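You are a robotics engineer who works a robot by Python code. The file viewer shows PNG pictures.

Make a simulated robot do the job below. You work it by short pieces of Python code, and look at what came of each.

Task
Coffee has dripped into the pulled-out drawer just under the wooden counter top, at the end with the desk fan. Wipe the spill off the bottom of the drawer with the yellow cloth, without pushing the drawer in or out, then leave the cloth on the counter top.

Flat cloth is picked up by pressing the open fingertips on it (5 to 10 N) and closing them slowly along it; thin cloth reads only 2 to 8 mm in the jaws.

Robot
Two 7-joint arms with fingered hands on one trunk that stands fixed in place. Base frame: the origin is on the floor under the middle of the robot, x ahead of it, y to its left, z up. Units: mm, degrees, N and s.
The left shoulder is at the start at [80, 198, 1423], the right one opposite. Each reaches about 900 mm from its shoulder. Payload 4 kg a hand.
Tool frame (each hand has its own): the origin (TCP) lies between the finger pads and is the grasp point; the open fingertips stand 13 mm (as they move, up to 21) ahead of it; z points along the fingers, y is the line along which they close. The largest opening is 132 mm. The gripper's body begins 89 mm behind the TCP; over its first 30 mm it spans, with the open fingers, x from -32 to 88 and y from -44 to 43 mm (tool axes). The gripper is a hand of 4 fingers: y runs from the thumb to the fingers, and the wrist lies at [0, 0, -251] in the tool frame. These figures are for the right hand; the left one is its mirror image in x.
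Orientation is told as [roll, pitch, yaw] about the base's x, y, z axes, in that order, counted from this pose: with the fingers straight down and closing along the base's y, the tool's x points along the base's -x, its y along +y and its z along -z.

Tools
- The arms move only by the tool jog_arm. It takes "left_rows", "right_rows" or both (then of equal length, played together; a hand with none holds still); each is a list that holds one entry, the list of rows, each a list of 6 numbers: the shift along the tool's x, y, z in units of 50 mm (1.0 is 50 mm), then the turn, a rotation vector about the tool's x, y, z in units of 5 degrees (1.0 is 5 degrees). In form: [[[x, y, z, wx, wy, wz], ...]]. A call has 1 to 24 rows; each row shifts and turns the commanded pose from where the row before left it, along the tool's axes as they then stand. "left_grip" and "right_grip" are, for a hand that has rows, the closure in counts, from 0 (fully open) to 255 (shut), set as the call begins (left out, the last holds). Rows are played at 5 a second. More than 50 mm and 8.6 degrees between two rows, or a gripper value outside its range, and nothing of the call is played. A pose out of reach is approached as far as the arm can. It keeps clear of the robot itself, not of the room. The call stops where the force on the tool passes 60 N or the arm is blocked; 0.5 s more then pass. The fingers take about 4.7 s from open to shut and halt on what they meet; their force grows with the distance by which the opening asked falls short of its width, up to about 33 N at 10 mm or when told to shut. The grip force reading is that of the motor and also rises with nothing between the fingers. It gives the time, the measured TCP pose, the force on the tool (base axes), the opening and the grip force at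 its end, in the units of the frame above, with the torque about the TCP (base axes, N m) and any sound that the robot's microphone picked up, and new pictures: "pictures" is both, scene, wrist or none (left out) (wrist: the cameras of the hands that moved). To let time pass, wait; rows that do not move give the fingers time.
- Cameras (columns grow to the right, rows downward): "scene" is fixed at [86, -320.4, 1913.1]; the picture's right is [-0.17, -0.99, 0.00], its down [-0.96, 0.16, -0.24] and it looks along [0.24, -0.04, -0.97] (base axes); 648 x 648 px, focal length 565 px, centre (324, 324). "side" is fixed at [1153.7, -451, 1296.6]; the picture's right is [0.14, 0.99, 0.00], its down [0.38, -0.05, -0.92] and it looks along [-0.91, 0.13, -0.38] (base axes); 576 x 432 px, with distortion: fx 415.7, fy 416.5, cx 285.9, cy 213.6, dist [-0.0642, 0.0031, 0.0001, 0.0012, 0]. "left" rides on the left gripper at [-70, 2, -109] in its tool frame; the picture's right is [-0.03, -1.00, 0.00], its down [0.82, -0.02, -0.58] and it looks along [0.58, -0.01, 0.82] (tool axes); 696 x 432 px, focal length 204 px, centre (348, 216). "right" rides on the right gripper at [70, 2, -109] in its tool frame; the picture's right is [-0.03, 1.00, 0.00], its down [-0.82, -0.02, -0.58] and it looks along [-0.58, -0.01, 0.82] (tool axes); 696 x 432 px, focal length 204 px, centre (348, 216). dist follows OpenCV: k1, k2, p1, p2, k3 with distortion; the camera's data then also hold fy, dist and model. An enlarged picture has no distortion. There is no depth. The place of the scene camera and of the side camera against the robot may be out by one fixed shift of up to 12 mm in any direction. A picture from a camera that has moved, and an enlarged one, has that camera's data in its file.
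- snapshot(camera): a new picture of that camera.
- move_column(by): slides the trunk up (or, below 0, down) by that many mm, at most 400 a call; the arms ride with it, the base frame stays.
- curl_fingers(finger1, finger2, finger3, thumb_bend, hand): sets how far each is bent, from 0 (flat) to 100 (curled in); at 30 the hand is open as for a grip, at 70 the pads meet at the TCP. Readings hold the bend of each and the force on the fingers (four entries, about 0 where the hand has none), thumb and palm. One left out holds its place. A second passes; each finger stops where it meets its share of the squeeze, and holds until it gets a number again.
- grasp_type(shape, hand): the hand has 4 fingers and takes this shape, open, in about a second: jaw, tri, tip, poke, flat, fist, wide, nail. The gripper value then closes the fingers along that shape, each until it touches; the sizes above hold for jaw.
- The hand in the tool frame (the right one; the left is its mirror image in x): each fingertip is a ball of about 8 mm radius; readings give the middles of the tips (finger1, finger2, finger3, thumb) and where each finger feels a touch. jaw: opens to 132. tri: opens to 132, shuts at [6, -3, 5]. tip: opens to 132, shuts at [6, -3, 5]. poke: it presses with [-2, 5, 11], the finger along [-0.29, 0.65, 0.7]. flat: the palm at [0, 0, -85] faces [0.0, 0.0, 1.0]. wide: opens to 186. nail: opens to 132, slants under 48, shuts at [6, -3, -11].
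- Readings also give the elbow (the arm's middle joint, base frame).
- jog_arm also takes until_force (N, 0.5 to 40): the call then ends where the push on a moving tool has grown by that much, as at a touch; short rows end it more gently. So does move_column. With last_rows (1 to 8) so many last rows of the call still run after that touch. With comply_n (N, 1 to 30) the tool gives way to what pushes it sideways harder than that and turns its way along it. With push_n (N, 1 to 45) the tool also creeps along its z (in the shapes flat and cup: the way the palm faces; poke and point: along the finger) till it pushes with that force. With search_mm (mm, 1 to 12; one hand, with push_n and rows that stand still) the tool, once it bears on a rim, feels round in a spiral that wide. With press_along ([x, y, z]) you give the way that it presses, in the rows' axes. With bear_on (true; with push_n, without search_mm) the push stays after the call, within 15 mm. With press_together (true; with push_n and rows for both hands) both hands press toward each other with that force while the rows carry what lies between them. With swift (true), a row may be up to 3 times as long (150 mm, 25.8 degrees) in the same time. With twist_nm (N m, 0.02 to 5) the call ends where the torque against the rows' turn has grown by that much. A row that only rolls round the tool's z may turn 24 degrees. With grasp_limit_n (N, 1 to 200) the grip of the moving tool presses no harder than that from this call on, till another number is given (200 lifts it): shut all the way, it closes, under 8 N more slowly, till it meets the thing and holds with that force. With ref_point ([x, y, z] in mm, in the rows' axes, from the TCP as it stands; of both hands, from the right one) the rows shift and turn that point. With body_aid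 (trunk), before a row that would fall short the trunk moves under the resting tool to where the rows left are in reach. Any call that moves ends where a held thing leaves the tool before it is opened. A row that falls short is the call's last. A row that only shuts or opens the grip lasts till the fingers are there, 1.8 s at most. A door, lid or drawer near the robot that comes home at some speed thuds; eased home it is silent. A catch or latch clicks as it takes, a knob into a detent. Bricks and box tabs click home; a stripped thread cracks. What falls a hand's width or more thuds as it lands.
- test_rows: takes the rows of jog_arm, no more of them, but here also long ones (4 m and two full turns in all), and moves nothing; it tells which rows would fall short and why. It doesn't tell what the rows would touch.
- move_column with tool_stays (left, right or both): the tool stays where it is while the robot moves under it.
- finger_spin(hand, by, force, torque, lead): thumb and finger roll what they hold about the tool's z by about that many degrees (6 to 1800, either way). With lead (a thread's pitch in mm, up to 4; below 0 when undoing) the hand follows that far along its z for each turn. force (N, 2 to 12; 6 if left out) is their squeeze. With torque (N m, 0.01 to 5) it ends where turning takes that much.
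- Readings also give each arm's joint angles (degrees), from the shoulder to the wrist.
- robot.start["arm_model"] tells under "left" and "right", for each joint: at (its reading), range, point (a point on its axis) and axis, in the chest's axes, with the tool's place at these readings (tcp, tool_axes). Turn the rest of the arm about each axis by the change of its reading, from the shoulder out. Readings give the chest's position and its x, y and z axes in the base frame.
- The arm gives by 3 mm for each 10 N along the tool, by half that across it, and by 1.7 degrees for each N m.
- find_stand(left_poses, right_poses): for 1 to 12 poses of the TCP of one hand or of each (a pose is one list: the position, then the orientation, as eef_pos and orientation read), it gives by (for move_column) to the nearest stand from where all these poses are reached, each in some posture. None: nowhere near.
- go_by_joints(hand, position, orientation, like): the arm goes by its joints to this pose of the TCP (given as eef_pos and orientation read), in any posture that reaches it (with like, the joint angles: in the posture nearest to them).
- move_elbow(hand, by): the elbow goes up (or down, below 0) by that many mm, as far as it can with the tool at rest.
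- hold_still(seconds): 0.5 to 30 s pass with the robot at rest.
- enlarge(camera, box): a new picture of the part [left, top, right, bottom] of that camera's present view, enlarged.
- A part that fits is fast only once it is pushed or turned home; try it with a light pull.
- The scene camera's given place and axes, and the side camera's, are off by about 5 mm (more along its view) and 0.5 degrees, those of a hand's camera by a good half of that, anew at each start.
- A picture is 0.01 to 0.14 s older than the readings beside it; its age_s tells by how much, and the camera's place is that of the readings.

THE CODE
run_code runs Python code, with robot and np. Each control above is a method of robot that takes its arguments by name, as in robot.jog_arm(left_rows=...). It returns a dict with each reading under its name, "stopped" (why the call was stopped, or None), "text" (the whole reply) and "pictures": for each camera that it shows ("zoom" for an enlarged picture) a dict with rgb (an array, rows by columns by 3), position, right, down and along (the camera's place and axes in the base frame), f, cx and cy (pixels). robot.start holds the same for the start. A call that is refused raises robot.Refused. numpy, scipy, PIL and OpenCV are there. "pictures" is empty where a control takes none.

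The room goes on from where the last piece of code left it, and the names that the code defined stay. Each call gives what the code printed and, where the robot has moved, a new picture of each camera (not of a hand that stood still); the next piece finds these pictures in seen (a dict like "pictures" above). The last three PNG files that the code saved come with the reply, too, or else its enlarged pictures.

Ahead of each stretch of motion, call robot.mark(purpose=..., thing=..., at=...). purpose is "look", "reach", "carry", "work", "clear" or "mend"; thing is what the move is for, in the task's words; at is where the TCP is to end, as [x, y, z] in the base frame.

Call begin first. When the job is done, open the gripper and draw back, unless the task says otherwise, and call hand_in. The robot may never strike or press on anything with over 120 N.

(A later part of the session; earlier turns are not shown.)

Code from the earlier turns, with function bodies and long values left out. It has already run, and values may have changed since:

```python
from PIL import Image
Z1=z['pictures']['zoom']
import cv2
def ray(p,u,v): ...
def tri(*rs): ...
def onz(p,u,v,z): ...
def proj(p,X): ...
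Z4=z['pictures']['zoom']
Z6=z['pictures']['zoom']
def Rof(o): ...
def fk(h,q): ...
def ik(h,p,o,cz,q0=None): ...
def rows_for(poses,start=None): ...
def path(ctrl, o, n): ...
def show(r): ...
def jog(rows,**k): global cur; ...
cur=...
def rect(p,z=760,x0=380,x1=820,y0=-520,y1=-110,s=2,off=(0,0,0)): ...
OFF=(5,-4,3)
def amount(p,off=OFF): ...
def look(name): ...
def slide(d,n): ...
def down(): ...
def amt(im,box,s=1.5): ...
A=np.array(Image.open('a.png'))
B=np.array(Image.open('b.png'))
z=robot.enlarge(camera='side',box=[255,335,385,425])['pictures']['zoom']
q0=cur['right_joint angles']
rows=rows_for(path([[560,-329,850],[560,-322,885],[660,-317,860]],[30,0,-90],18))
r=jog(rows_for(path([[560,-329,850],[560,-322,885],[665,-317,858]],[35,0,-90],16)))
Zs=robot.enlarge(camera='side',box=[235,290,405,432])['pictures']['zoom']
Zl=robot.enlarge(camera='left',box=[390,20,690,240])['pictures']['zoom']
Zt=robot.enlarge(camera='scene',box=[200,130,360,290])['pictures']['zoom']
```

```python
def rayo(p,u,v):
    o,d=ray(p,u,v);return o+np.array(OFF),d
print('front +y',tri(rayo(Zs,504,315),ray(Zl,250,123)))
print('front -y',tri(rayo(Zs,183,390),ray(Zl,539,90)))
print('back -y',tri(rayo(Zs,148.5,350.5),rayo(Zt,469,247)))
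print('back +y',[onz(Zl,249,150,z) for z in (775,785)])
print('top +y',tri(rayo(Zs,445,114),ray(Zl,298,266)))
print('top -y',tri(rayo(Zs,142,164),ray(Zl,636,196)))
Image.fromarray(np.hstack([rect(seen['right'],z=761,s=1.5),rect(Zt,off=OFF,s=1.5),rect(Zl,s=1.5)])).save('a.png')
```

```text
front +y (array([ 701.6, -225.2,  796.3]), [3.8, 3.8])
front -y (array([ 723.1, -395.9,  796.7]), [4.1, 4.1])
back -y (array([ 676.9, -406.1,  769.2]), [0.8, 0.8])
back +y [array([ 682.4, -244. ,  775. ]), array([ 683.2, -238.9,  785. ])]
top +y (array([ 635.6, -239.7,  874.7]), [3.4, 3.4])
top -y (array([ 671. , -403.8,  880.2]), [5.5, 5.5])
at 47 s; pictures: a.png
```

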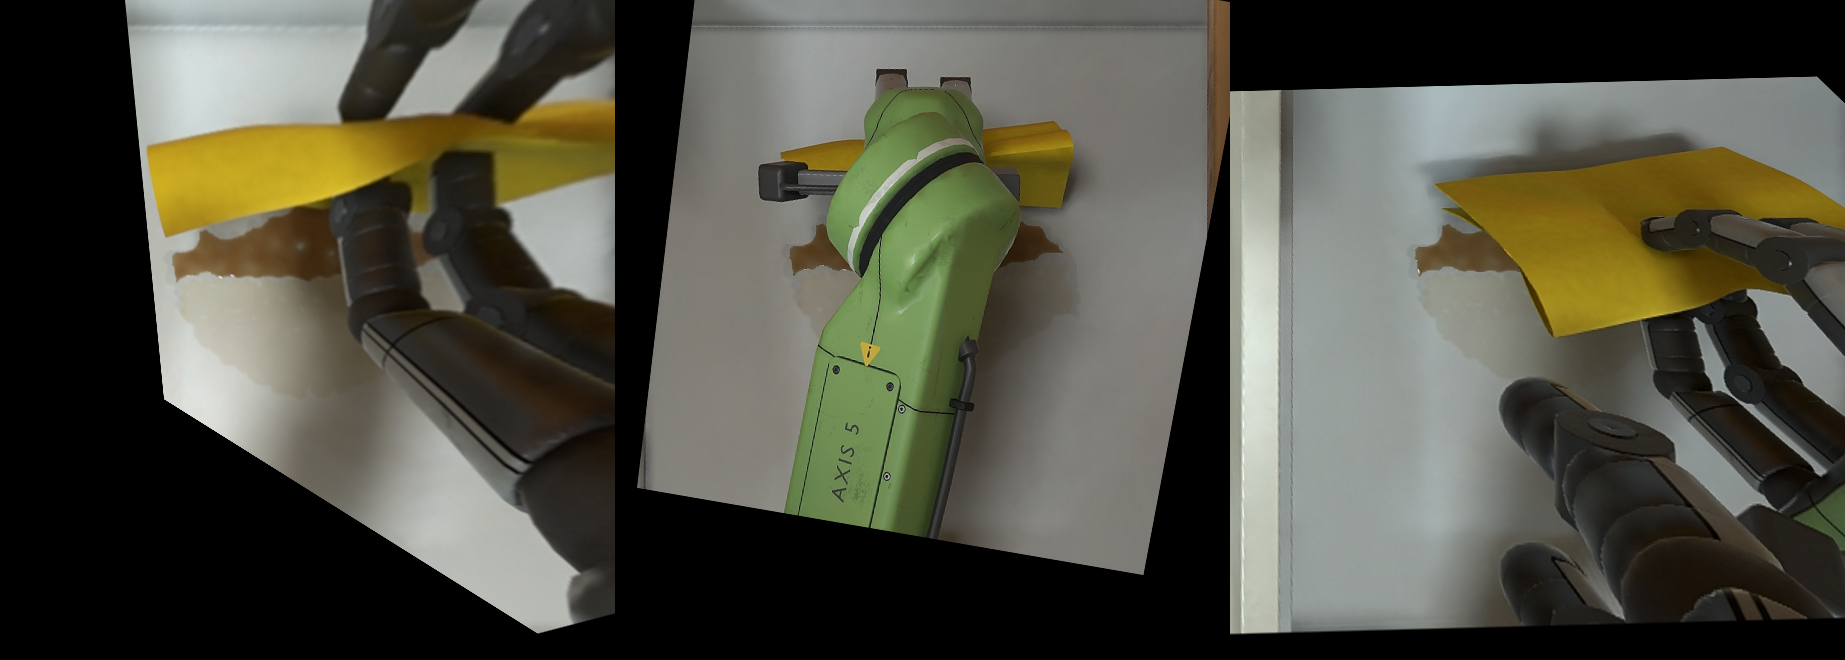

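```python
from scipy.interpolate import PchipInterpolator
def via(keys,ns):
    # keys: [x,y,z,tilt]; ns: rows between keys
    k=[list(cur['right_eef_pos'])+[cur['right_orientation'][0]]]+keys
    f=PchipInterpolator(np.r_[0,np.cumsum(ns)],np.array(k,float))
    return [(f(i)[:3],Rof([f(i)[3],0,-90])) for i in range(1,sum(ns)+1)]
rows=rows_for(via([[698,-315,853,35],[690,-315,841,35],[668,-315,818,32]],[4,3,5]))
print(robot.test_rows(right_rows=[rows])['text'])
rows2=rows_for(via([[698,-315,853,35],[690,-315,841,35],[668,-315,818,32],[650,-315,796,16],[640,-315,779,0]],[4,3,5,5,5]))
print(robot.test_rows(right_rows=[rows2])['text'])
```

```text
every row is in reach
right fingertips at the last pose, as now bent (base frame): [[680.0, -298.0, 820.0], [676.0, -334.0, 817.0], [665.0, -334.0, 812.0], [666.0, -298.0, 812.0]]
every row is in reach
right fingertips at the last pose, as now bent (base frame): [[651.0, -298.0, 774.0], [646.0, -334.0, 773.0], [634.0, -334.0, 775.0], [635.0, -298.0, 774.0]]
at 47 s; pictures: scene, side
```

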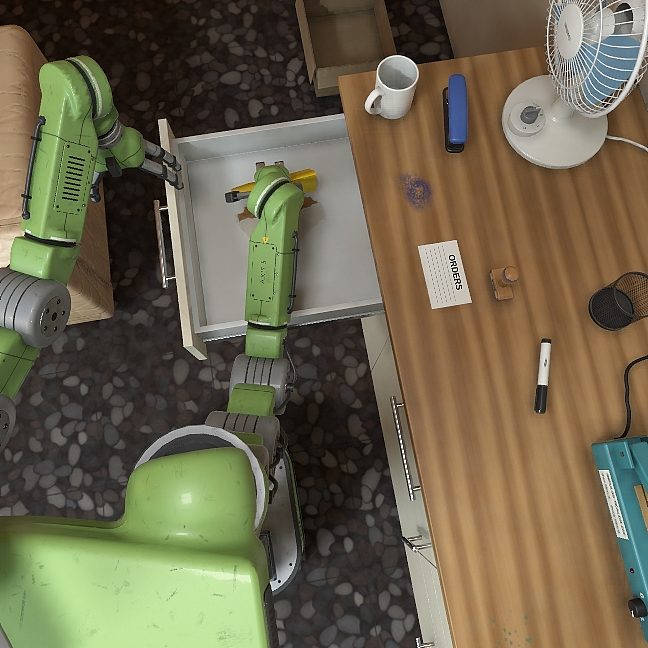

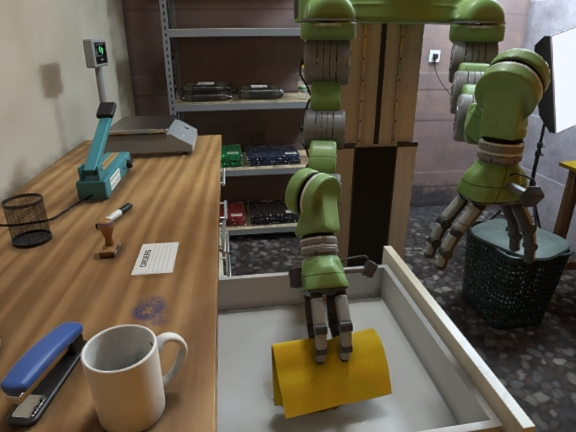

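```python
robot.mark(purpose='work',thing='lay the yellow cloth on the spill',at=[640,-315,779])
r=jog(rows);print(r['right_eef_pos'],r['right_orientation'],r['right_ft_force'],r['stopped'])
def zooms():
    global Zs,Zl,Zt
    Zs=robot.enlarge(camera='side',box=[235,290,405,432])['pictures']['zoom'];Image.fromarray(Zs['rgb']).save('a.png')
    Zl=robot.enlarge(camera='left',box=[390,20,690,240])['pictures']['zoom'];Image.fromarray(Zl['rgb']).save('b.png')
    Zt=robot.enlarge(camera='scene',box=[200,140,370,310])['pictures']['zoom'];Image.fromarray(Zt['rgb']).save('c.png')
zooms()
```

```text
[665.7, -314.8, 818.4] [32.0, -0.3, -89.9] [0.2, -0.4, -0.1] None
at 51 s; pictures: scene, right, side, a.png, b.png, c.png
```

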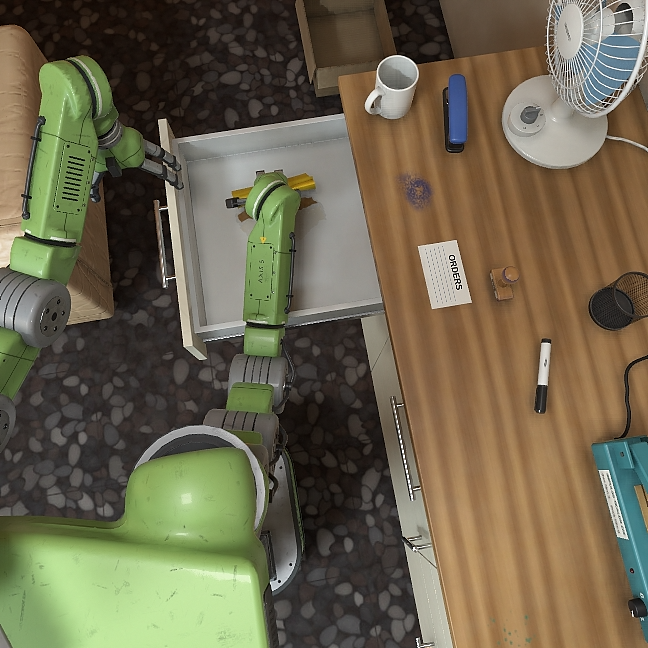

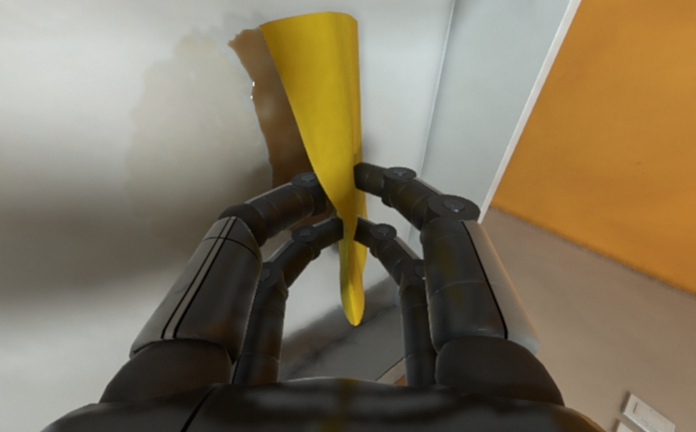

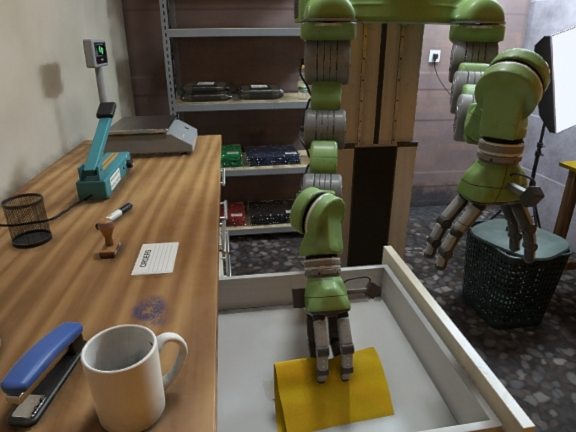

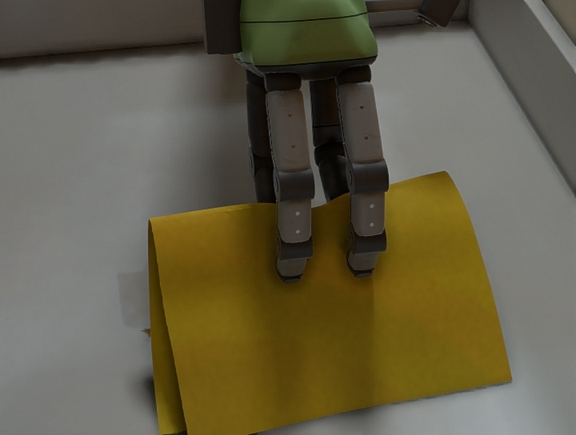

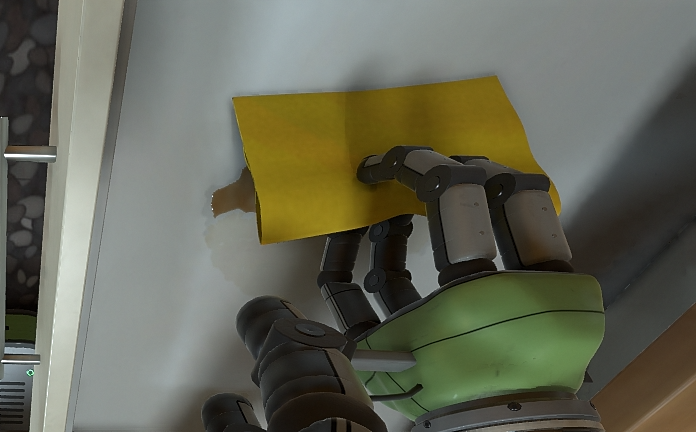

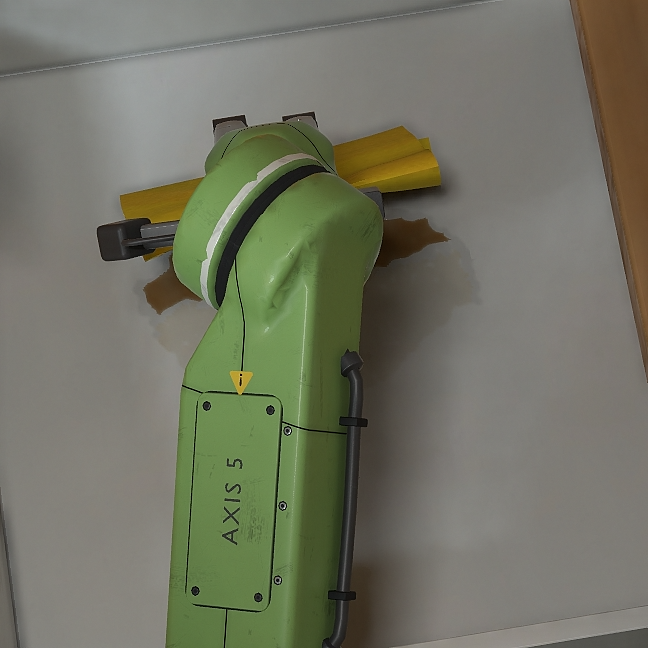

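```python
r=jog(rows_for(via([[647,-315,799,16],[633,-315,787,-2]],[5,5])));print(r['right_eef_pos'],r['right_orientation'],r['right_ft_force'],r['stopped'])
r=jog(slide([-4,0,-16],12),until_force=3);print(r['right_eef_pos'],r['right_ft_force'],r['stopped'])
pre=robot.snapshot(camera='right')['pictures']['right']
r=jog([[0]*6]*15,push_n=6,press_along=down());show(r)
zooms()
Image.fromarray(pre['rgb']).save('a.png')
```

```text
[633.5, -315.6, 787.2] [-1.6, 0.1, -90.0] [-0.2, -0.7, 0.0] None
[631.0, -314.6, 779.2] [-0.4, 0.3, 1.3] stopped in row 9 (right hand): the force on the tool changed by as much as was asked; the commanded pose now lies on the row's line, as far along as the tool got
t 59.7 stopped None
  left_eef_pos [635.9, -75.0, 995.1]
  right_eef_pos [632.3, -315.5, 778.1]
  right_orientation [-1.3, 0.3, -90.0]
  right_ft_force [0.7, -0.1, 5.7]
  right_mean force [-0.49, 0.29, 5.34]
  right_ft_torque [0.08, -0.11, 0.01]
  right_width 0.0
  right_grasp_force 32.9
  right_shape jaw
  right_bend [69.0, 70.0, 71.0, 70.0]
  right_finger forces [0.1, 0.1, 0.0, 0.0, 0.0, 0.1]
  right_fingertips [[17.5, 10.9, 4.2], [-18.3, 6.7, 6.2], [-18.0, -4.7, 4.2], [18.5, -4.2, 4.2]]
  right_joint angles [12.0, 42.8, 3.1, 49.6, 139.6, 119.1, 127.6]
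  right_elbow [334.0, -252.3, 1037.7]
  chest position [3.8, -0.4, 1251.1]
at 60 s; pictures: scene, right, side, b.png, c.png, a.png
```

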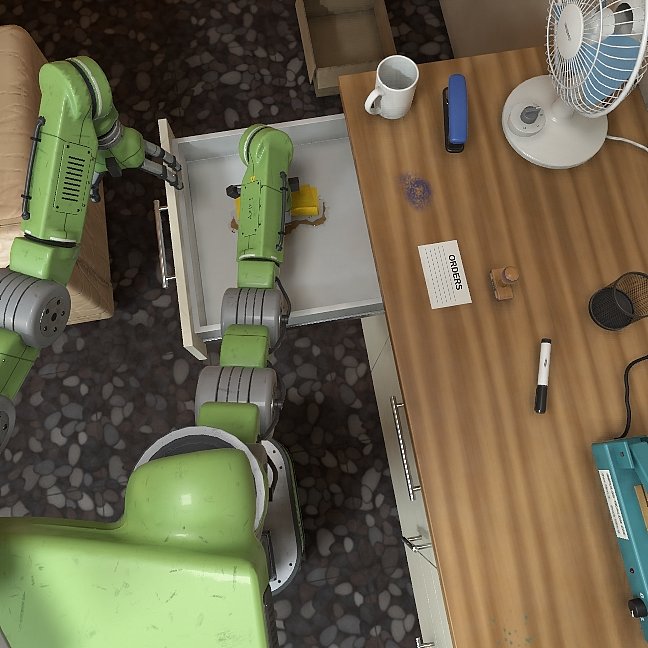

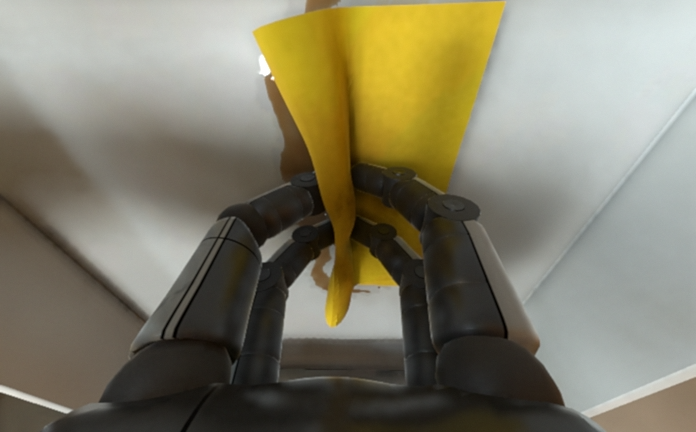

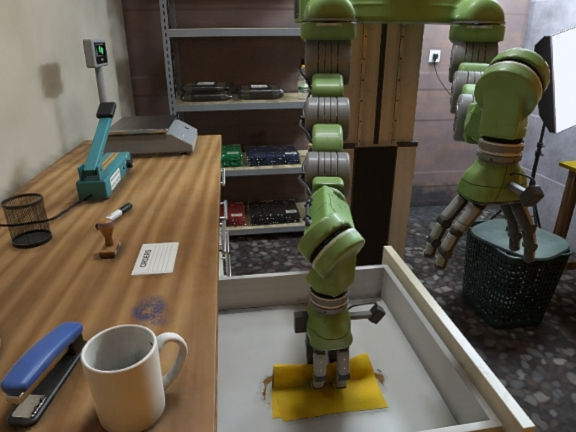

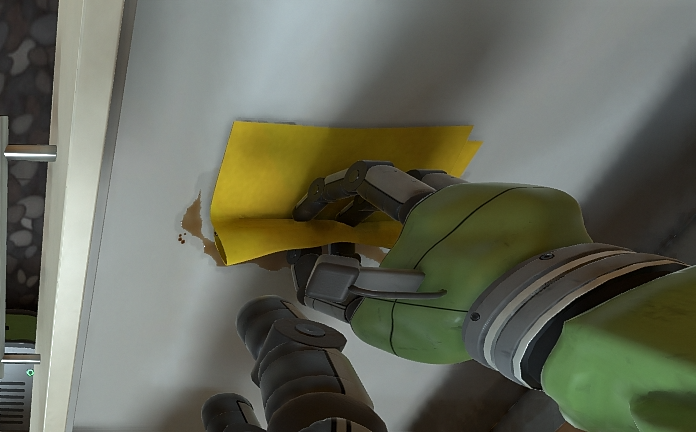

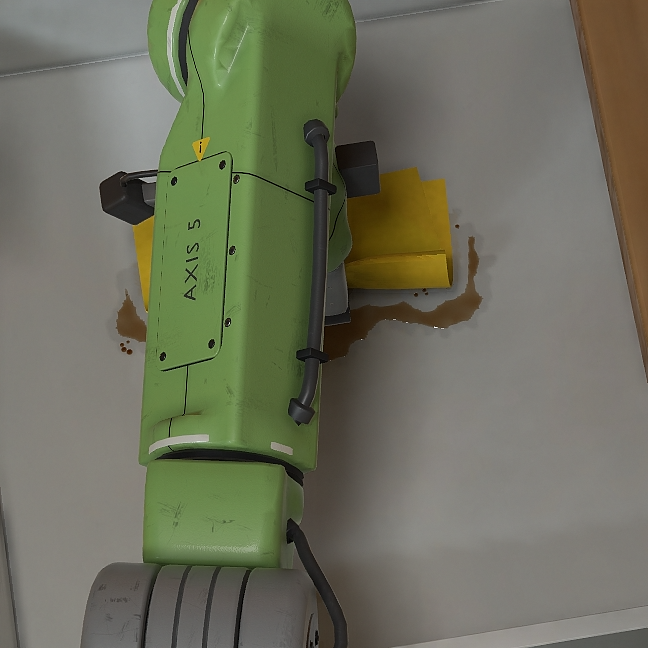

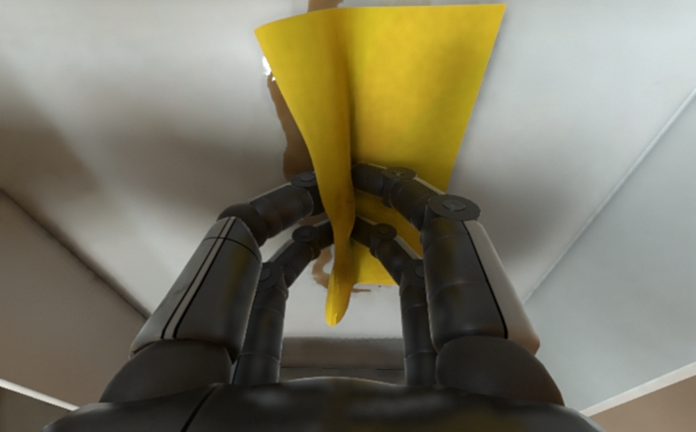

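```python
Zr=robot.enlarge(camera='right',box=[100,0,580,340])['pictures']['zoom']
def grid(im,s=1.5):
    im=im.copy()
    for x in range(400,820,50):
        v=int((820-x)*s);cv2.line(im,(0,v),(12,v),(255,255,255),1);cv2.putText(im,str(x),(14,v+4),0,0.4,(0,255,255),1)
    for y in range(-150,-520,-50):
        u=int((-110-y)*s);cv2.line(im,(u,0),(u,12),(255,255,255),1);cv2.putText(im,str(y),(u-18,24),0,0.4,(0,255,255),1)
    return im
def maps(name='m.png'):
    Image.fromarray(np.vstack([np.hstack([grid(rect(Zr,z=761,s=1.5)),grid(rect(Zt,off=OFF,s=1.5))]),np.hstack([grid(rect(Zl,s=1.5,off=(0,7,0))),grid(rect(Zs,off=OFF,s=1.5))])])).save(name)
maps()
Image.fromarray(Zs['rgb']).save('a.png')
Image.fromarray(robot.enlarge(camera='right',box=[200,0,420,320])['pictures']['zoom']['rgb']).save('b.png')
```

```text
at 60 s; pictures: m.png, a.png, b.png
```

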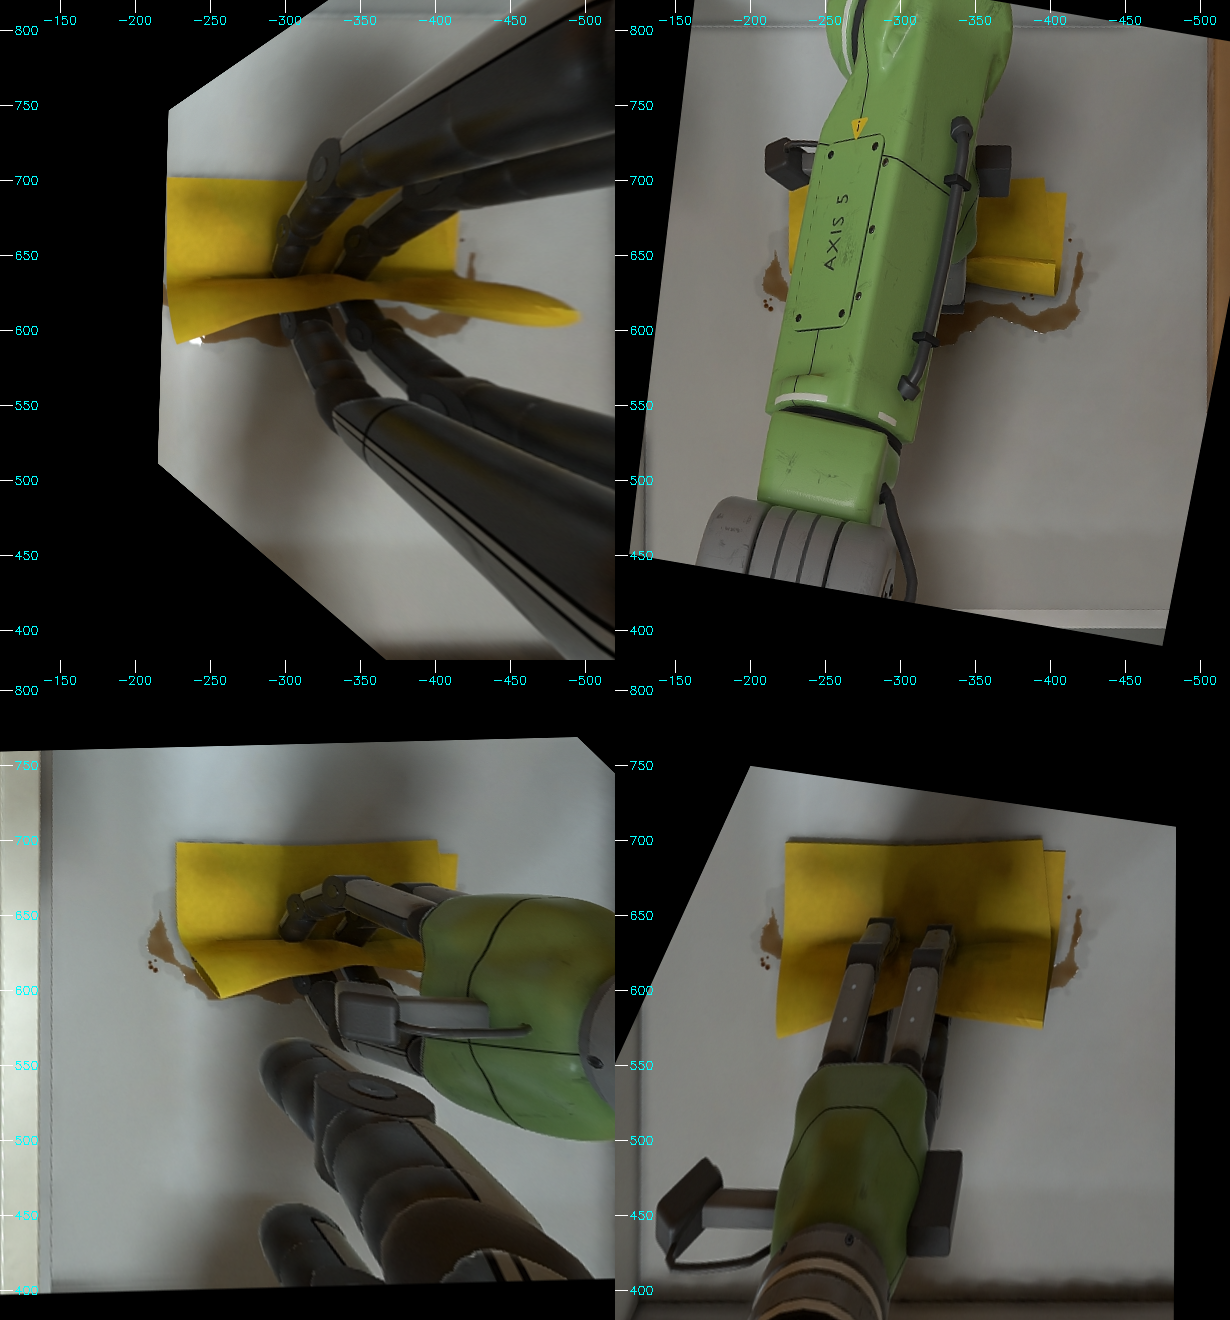

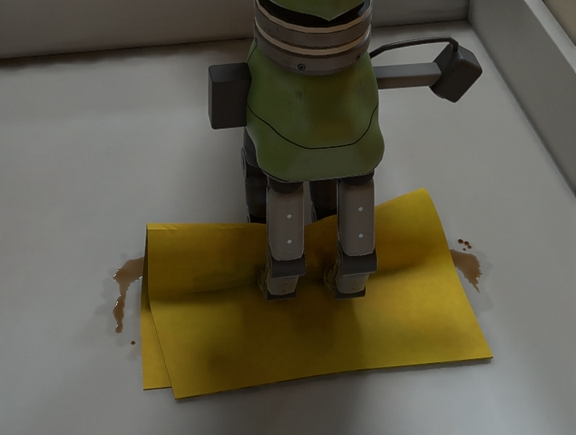

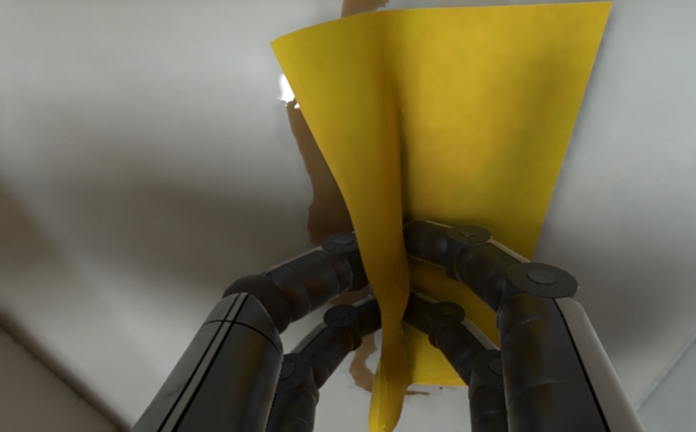

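```python
robot.mark(purpose='work',thing='wipe the spill off the bottom of the drawer with the yellow cloth',at=[582,-315,778])
def allz(name='m.png'):
    global Zs,Zl,Zt,Zr
    Zs=robot.enlarge(camera='side',box=[215,285,425,432])['pictures']['zoom']
    Zl=robot.enlarge(camera='left',box=[380,20,696,255])['pictures']['zoom']
    Zt=robot.enlarge(camera='scene',box=[190,145,380,335])['pictures']['zoom']
    Zr=robot.enlarge(camera='right',box=[100,0,580,340])['pictures']['zoom']
    maps(name)
r=jog(slide([-50,0,0],24),push_n=8,press_along=down());show(r)
allz()
```

```text
t 65.4 stopped None
  left_eef_pos [635.7, -74.9, 995.1]
  right_eef_pos [582.5, -315.8, 777.1]
  right_orientation [-1.1, 0.2, -90.1]
  right_ft_force [1.3, 0.4, 7.7]
  right_ft_torque [0.06, -0.14, -0.03]
  right_width 0.0
  right_grasp_force 33.6
  right_shape jaw
  right_bend [69.0, 70.0, 71.0, 70.0]
  right_finger forces [0.1, 0.0, 0.1, 0.0, 0.0, 0.0]
  right_fingertips [[17.5, 10.9, 4.2], [-18.3, 6.7, 6.2], [-18.0, -4.7, 4.2], [18.5, -4.2, 4.2]]
  right_joint angles [13.2, 28.0, 11.3, 63.9, 132.2, 131.1, 119.1]
  right_elbow [287.2, -247.0, 996.1]
  chest position [3.5, -0.3, 1251.1]
at 66 s; pictures: scene, right, side, m.png
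```

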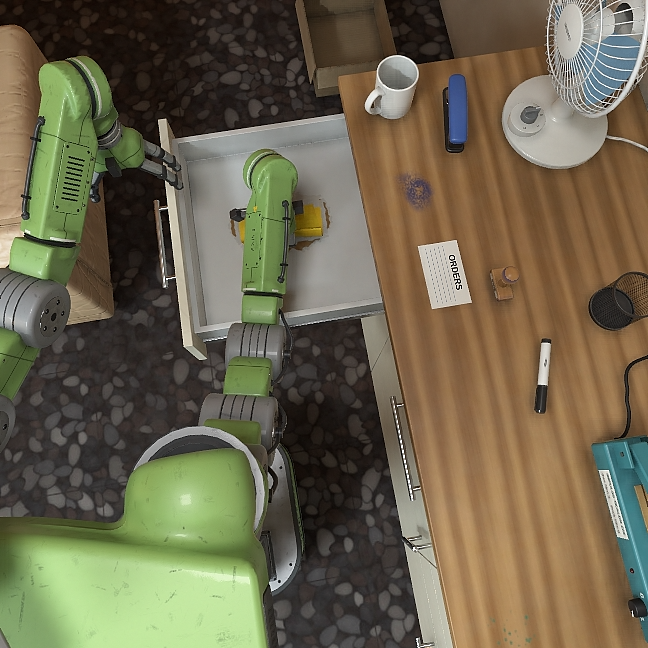

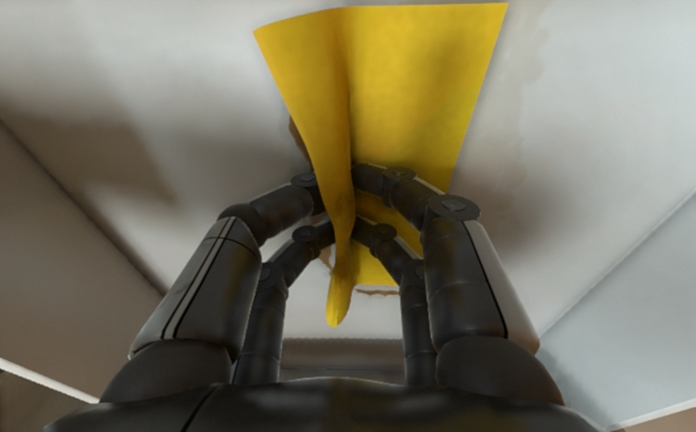

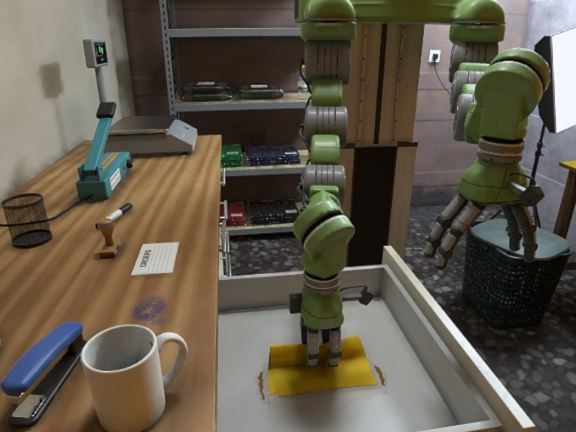

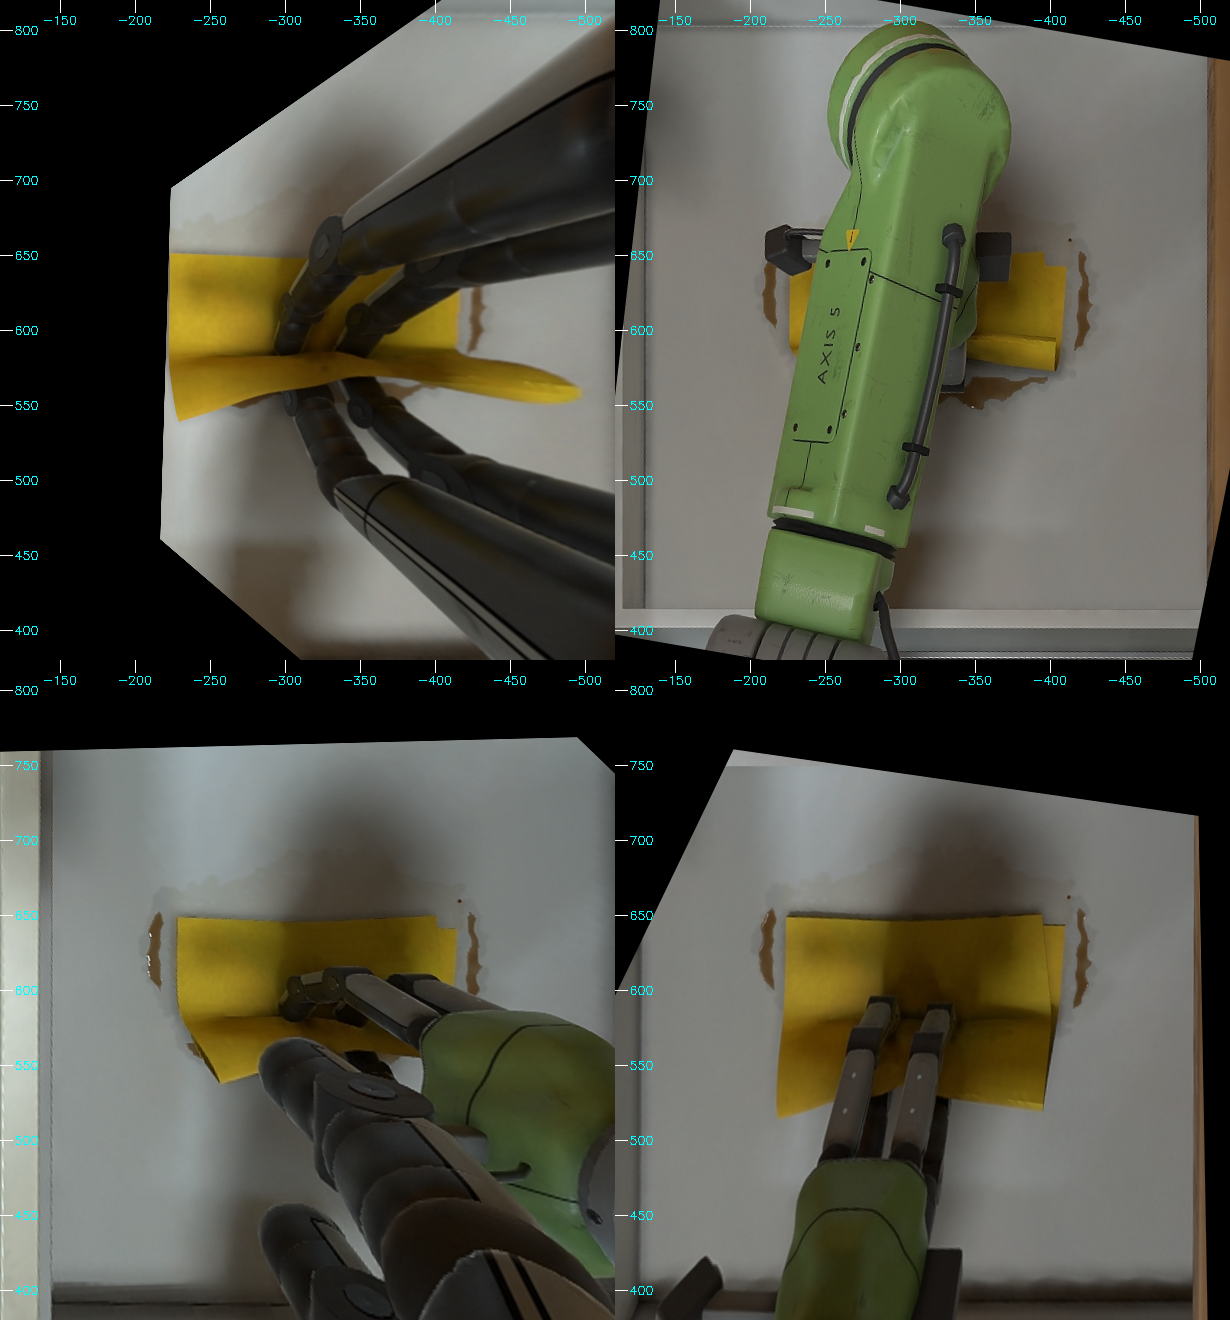

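```python
def drawer_shift():
    z=robot.enlarge(camera='scene',box=[140,90,420,370])['pictures']['zoom']
    a=cv2.cvtColor(Z1['rgb'],cv2.COLOR_RGB2GRAY)[540:635,80:170];b=cv2.cvtColor(z['rgb'],cv2.COLOR_RGB2GRAY)[527:648,40:210]
    m=cv2.matchTemplate(b,a,cv2.TM_CCOEFF_NORMED);_,mx,_,loc=cv2.minMaxLoc(m)
    return 'drawer shift px (0.8 mm each)',loc[0]-40,loc[1]-13,round(mx,2)
robot.mark(purpose='work',thing='wipe the spill off the bottom of the drawer with the yellow cloth',at=[586,-281,778])
r=jog(slide([4,35,0],18),push_n=5,press_along=down());print(r['right_eef_pos'],r['right_ft_force'],r['stopped'])
print(drawer_shift())
allz()
```

```text
[584.9, -281.6, 776.7] [-0.4, -2.0, 5.0] None
('drawer shift px (0.8 mm each)', 0, 0, 0.99)
at 70 s; pictures: scene, right, side, m.png
```

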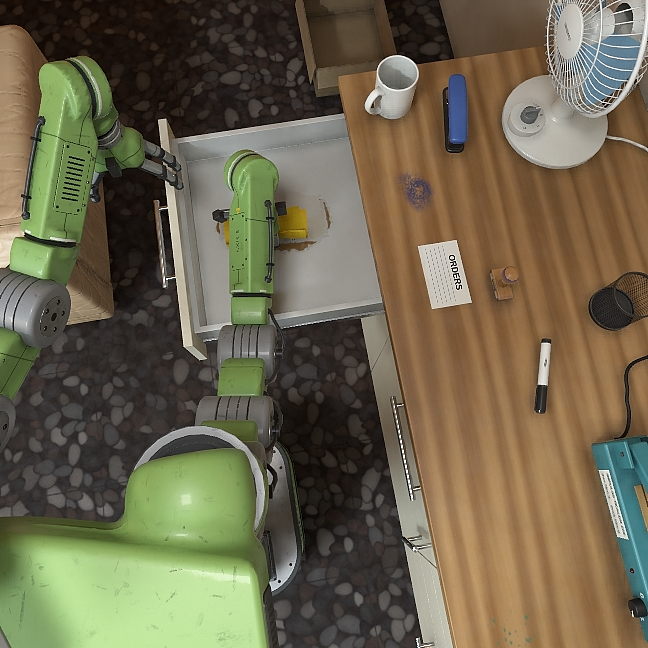

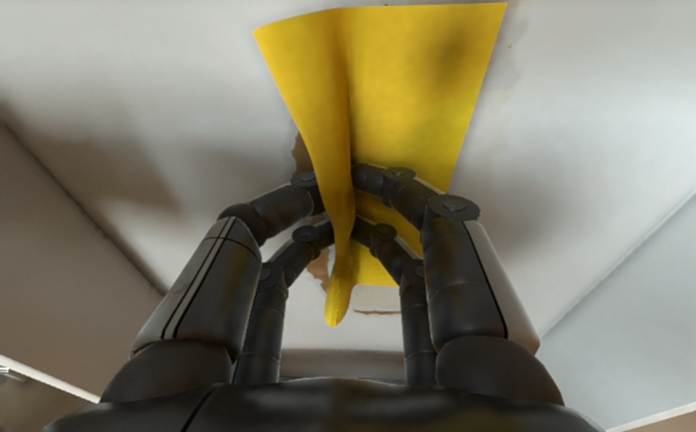

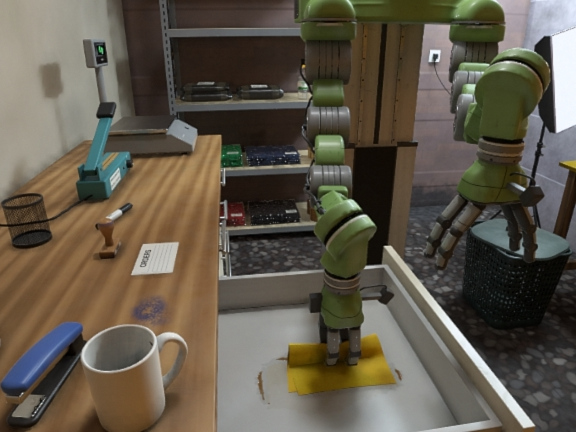

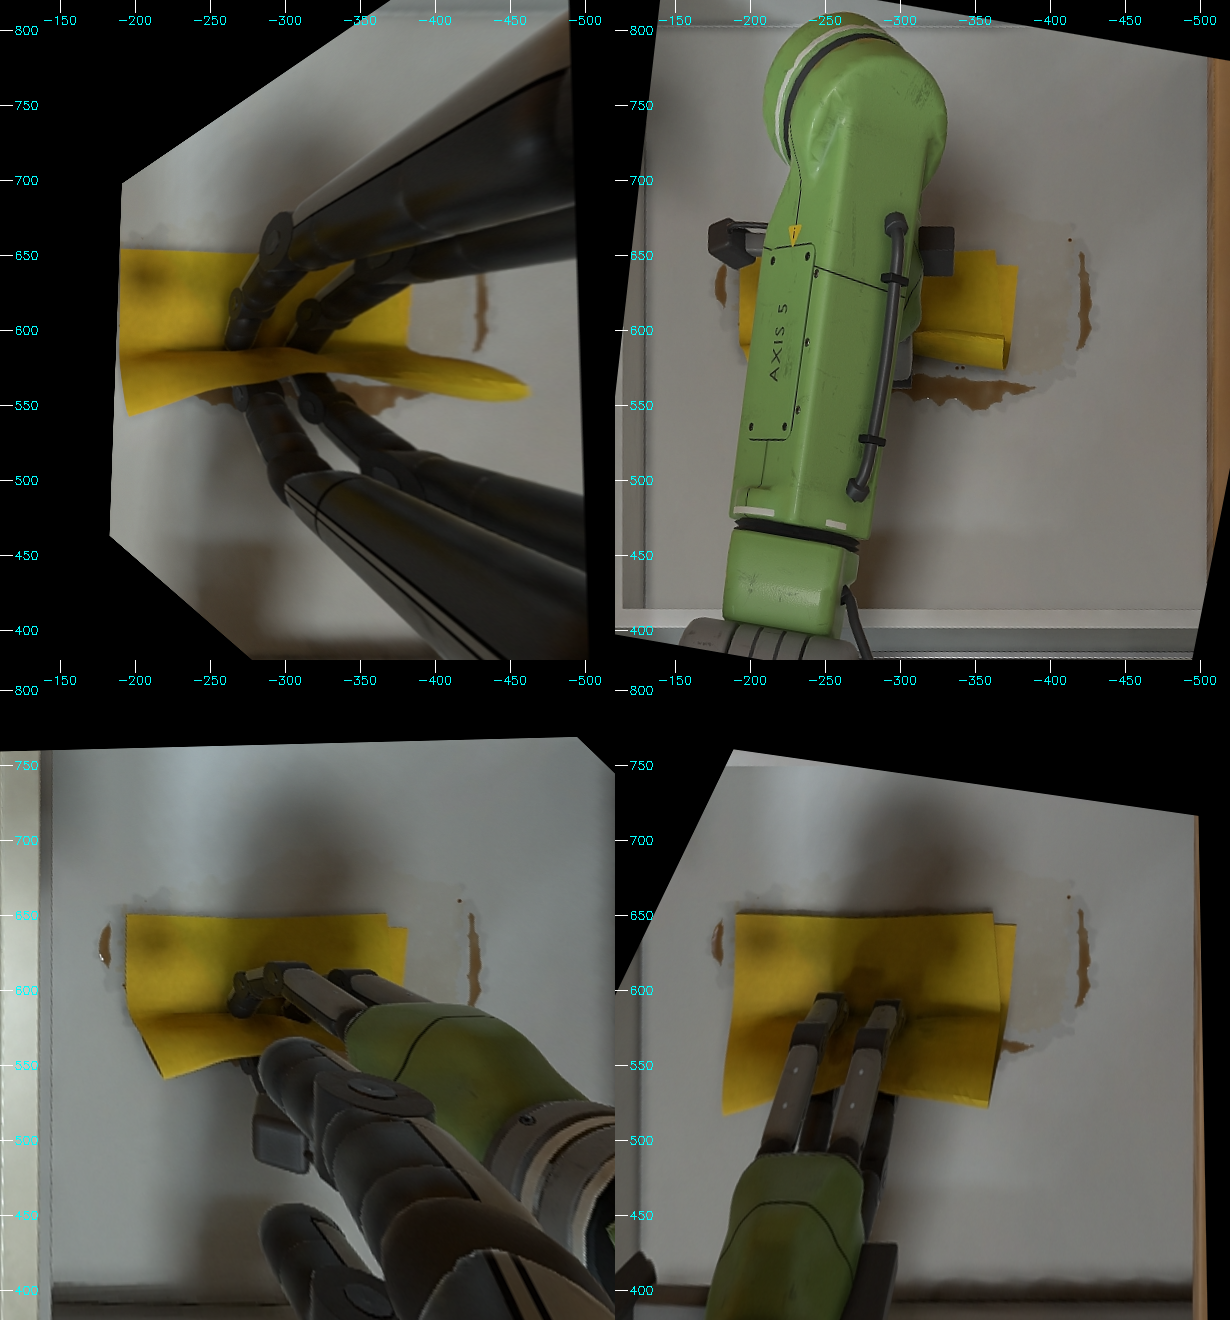

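```python
robot.mark(purpose='work',thing='wipe the spill off the bottom of the drawer with the yellow cloth',at=[586,-264,777])
r=jog(slide([2,18,0],24),push_n=6,press_along=down());print(r['right_eef_pos'],r['right_ft_force'],r['stopped'])
print(drawer_shift())
allz()
```

```text
[587.2, -263.5, 777.1] [0.0, -1.8, 6.4] None
('drawer shift px (0.8 mm each)', 0, 0, 0.99)
at 76 s; pictures: scene, right, side, m.png
```

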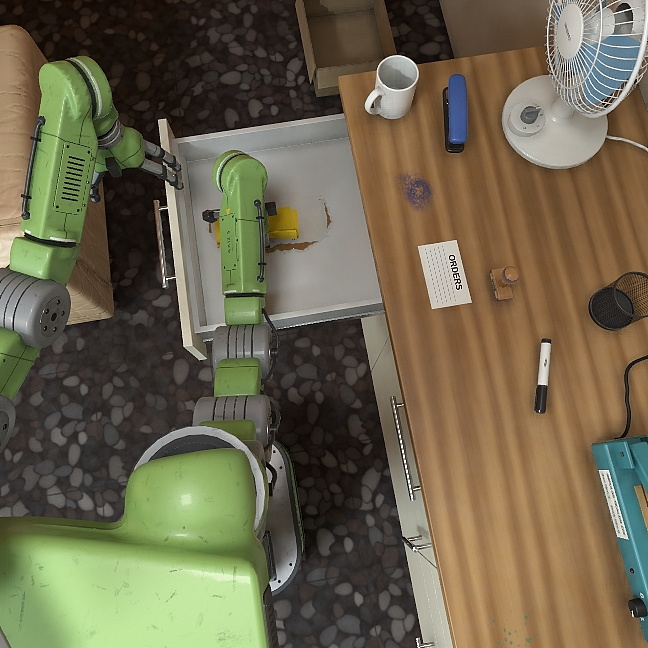

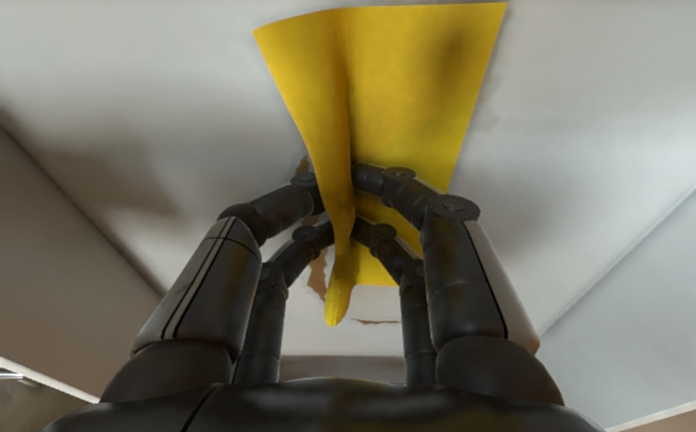

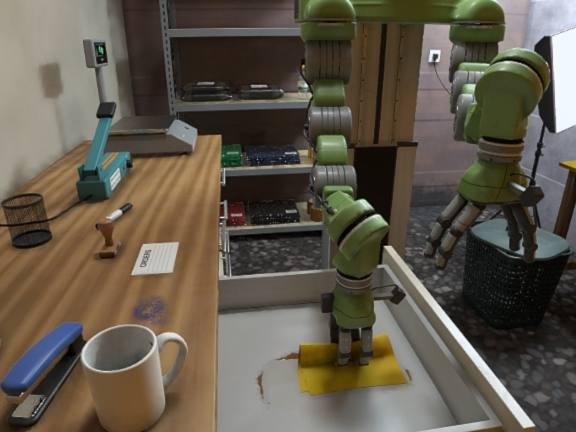

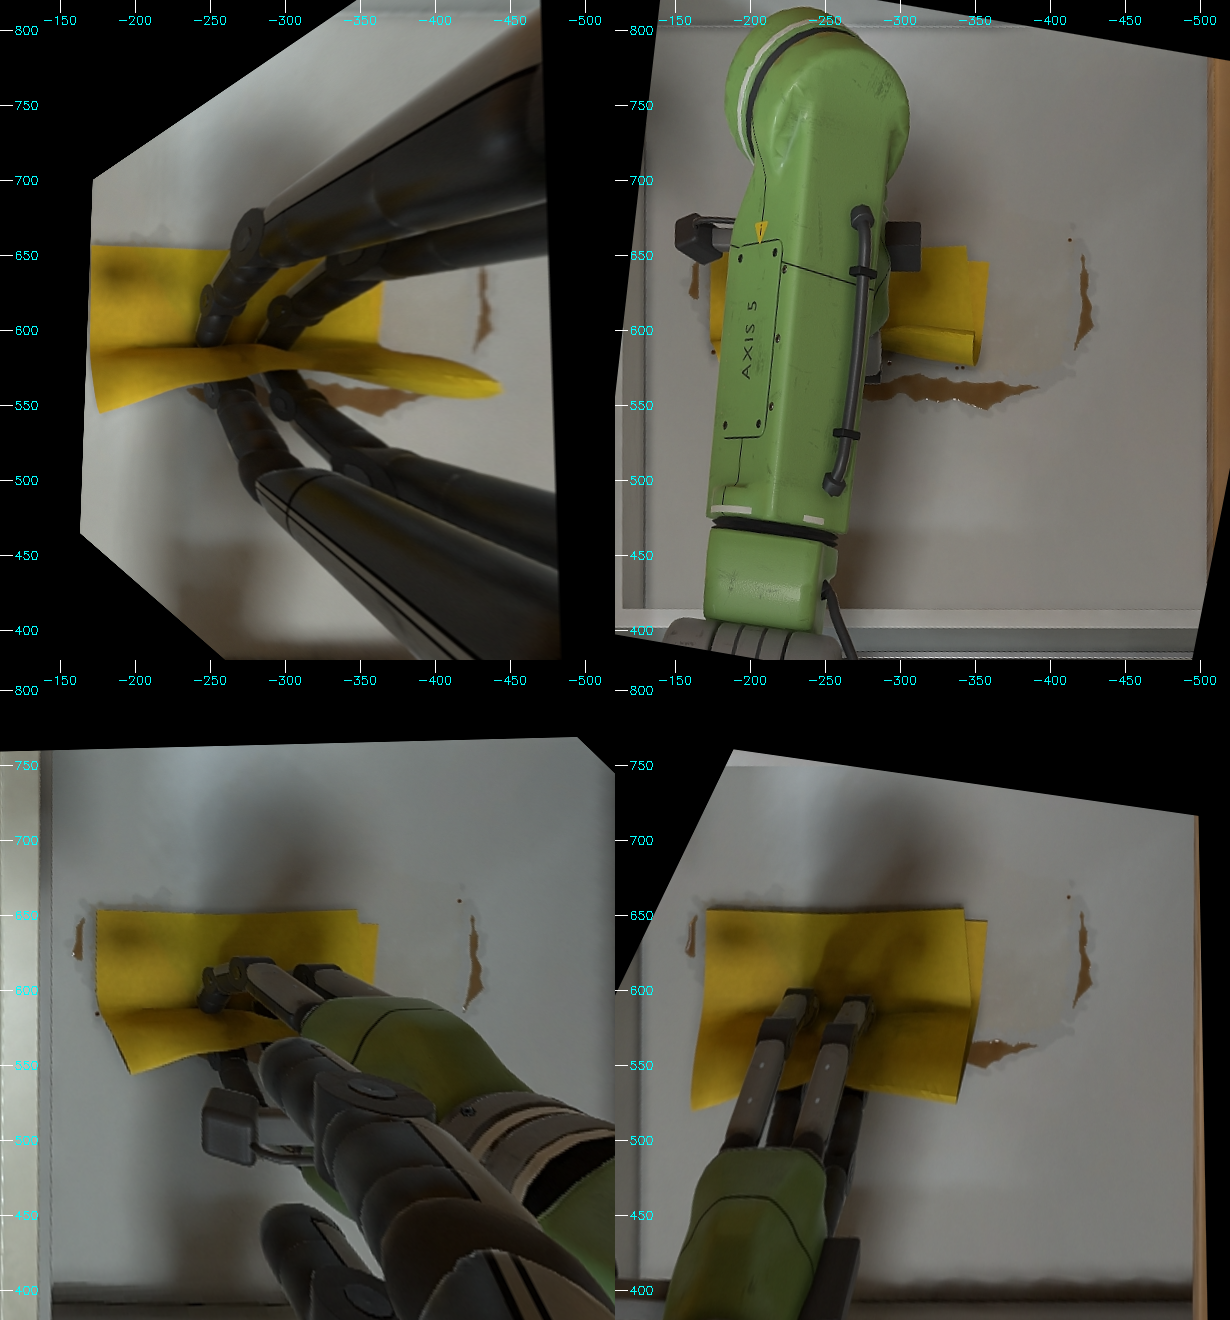

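```python
def wipe(pts,speed=20,push=6,rad=12):
    # polyline in xy at the present height, corners rounded
    P_=[np.array(cur['right_eef_pos'][:2],float)]+[np.array(p,float) for p in pts]
    c=[P_[0]]
    for a,b,d in zip(P_[:-2],P_[1:-1],P_[2:]):
        u=b+(a-b)/np.linalg.norm(a-b)*min(rad,np.linalg.norm(a-b)/2);w=b+(d-b)/np.linalg.norm(d-b)*min(rad,np.linalg.norm(d-b)/2)
        c+= [(1-t)**2*u+2*t*(1-t)*b+t*t*w for t in np.linspace(0,1,8)]
    c=np.array(c+[P_[-1]]);s=np.r_[0,np.cumsum(np.linalg.norm(np.diff(c,axis=0),axis=1))]
    n=int(np.ceil(s[-1]/(speed*0.2)));t=np.linspace(0,s[-1],n+1)
    q=np.c_[np.interp(t,s,c[:,0]),np.interp(t,s,c[:,1]),0*t];d=np.diff(q,axis=0)
    for ch in np.array_split(d,int(np.ceil(n/24))):
        R=Rof(cur['right_orientation'])
        rows=[np.r_[R.T@x/50,0,0,0].tolist() for x in ch]
        tt=robot.test_rows(right_rows=[rows])['text']
        if not tt.startswith('every row'): print(tt);return False
        r=jog(rows,push_n=push,press_along=down());print(r['time_s'],r['right_eef_pos'],r['right_orientation'],r['right_ft_force'],r['stopped'])
        if r['stopped']: return False
    return True
robot.mark(purpose='work',thing='wipe the spill off the bottom of the drawer with the yellow cloth',at=[495,-312,777])
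wipe([[588,-312],[495,-312]],speed=16,rad=8)
print(drawer_shift(),cur['right_elbow'],cur['right_joint angles'])
allz()
```

```text
80.5 [566.4, -310.1, 777.8] [-1.4, 0.2, -90.2] [0.4, 0.3, 5.7] None
86.0 [497.1, -308.7, 777.3] [-1.4, 0.2, -90.2] [1.0, 0.5, 6.2] None
('drawer shift px (0.8 mm each)', 0, 0, 0.99) [215.0, -234.0, 959.4] [15.0, 7.5, 22.5, 80.4, 121.7, 145.7, 106.9]
at 86 s; pictures: scene, right, side, m.png
```

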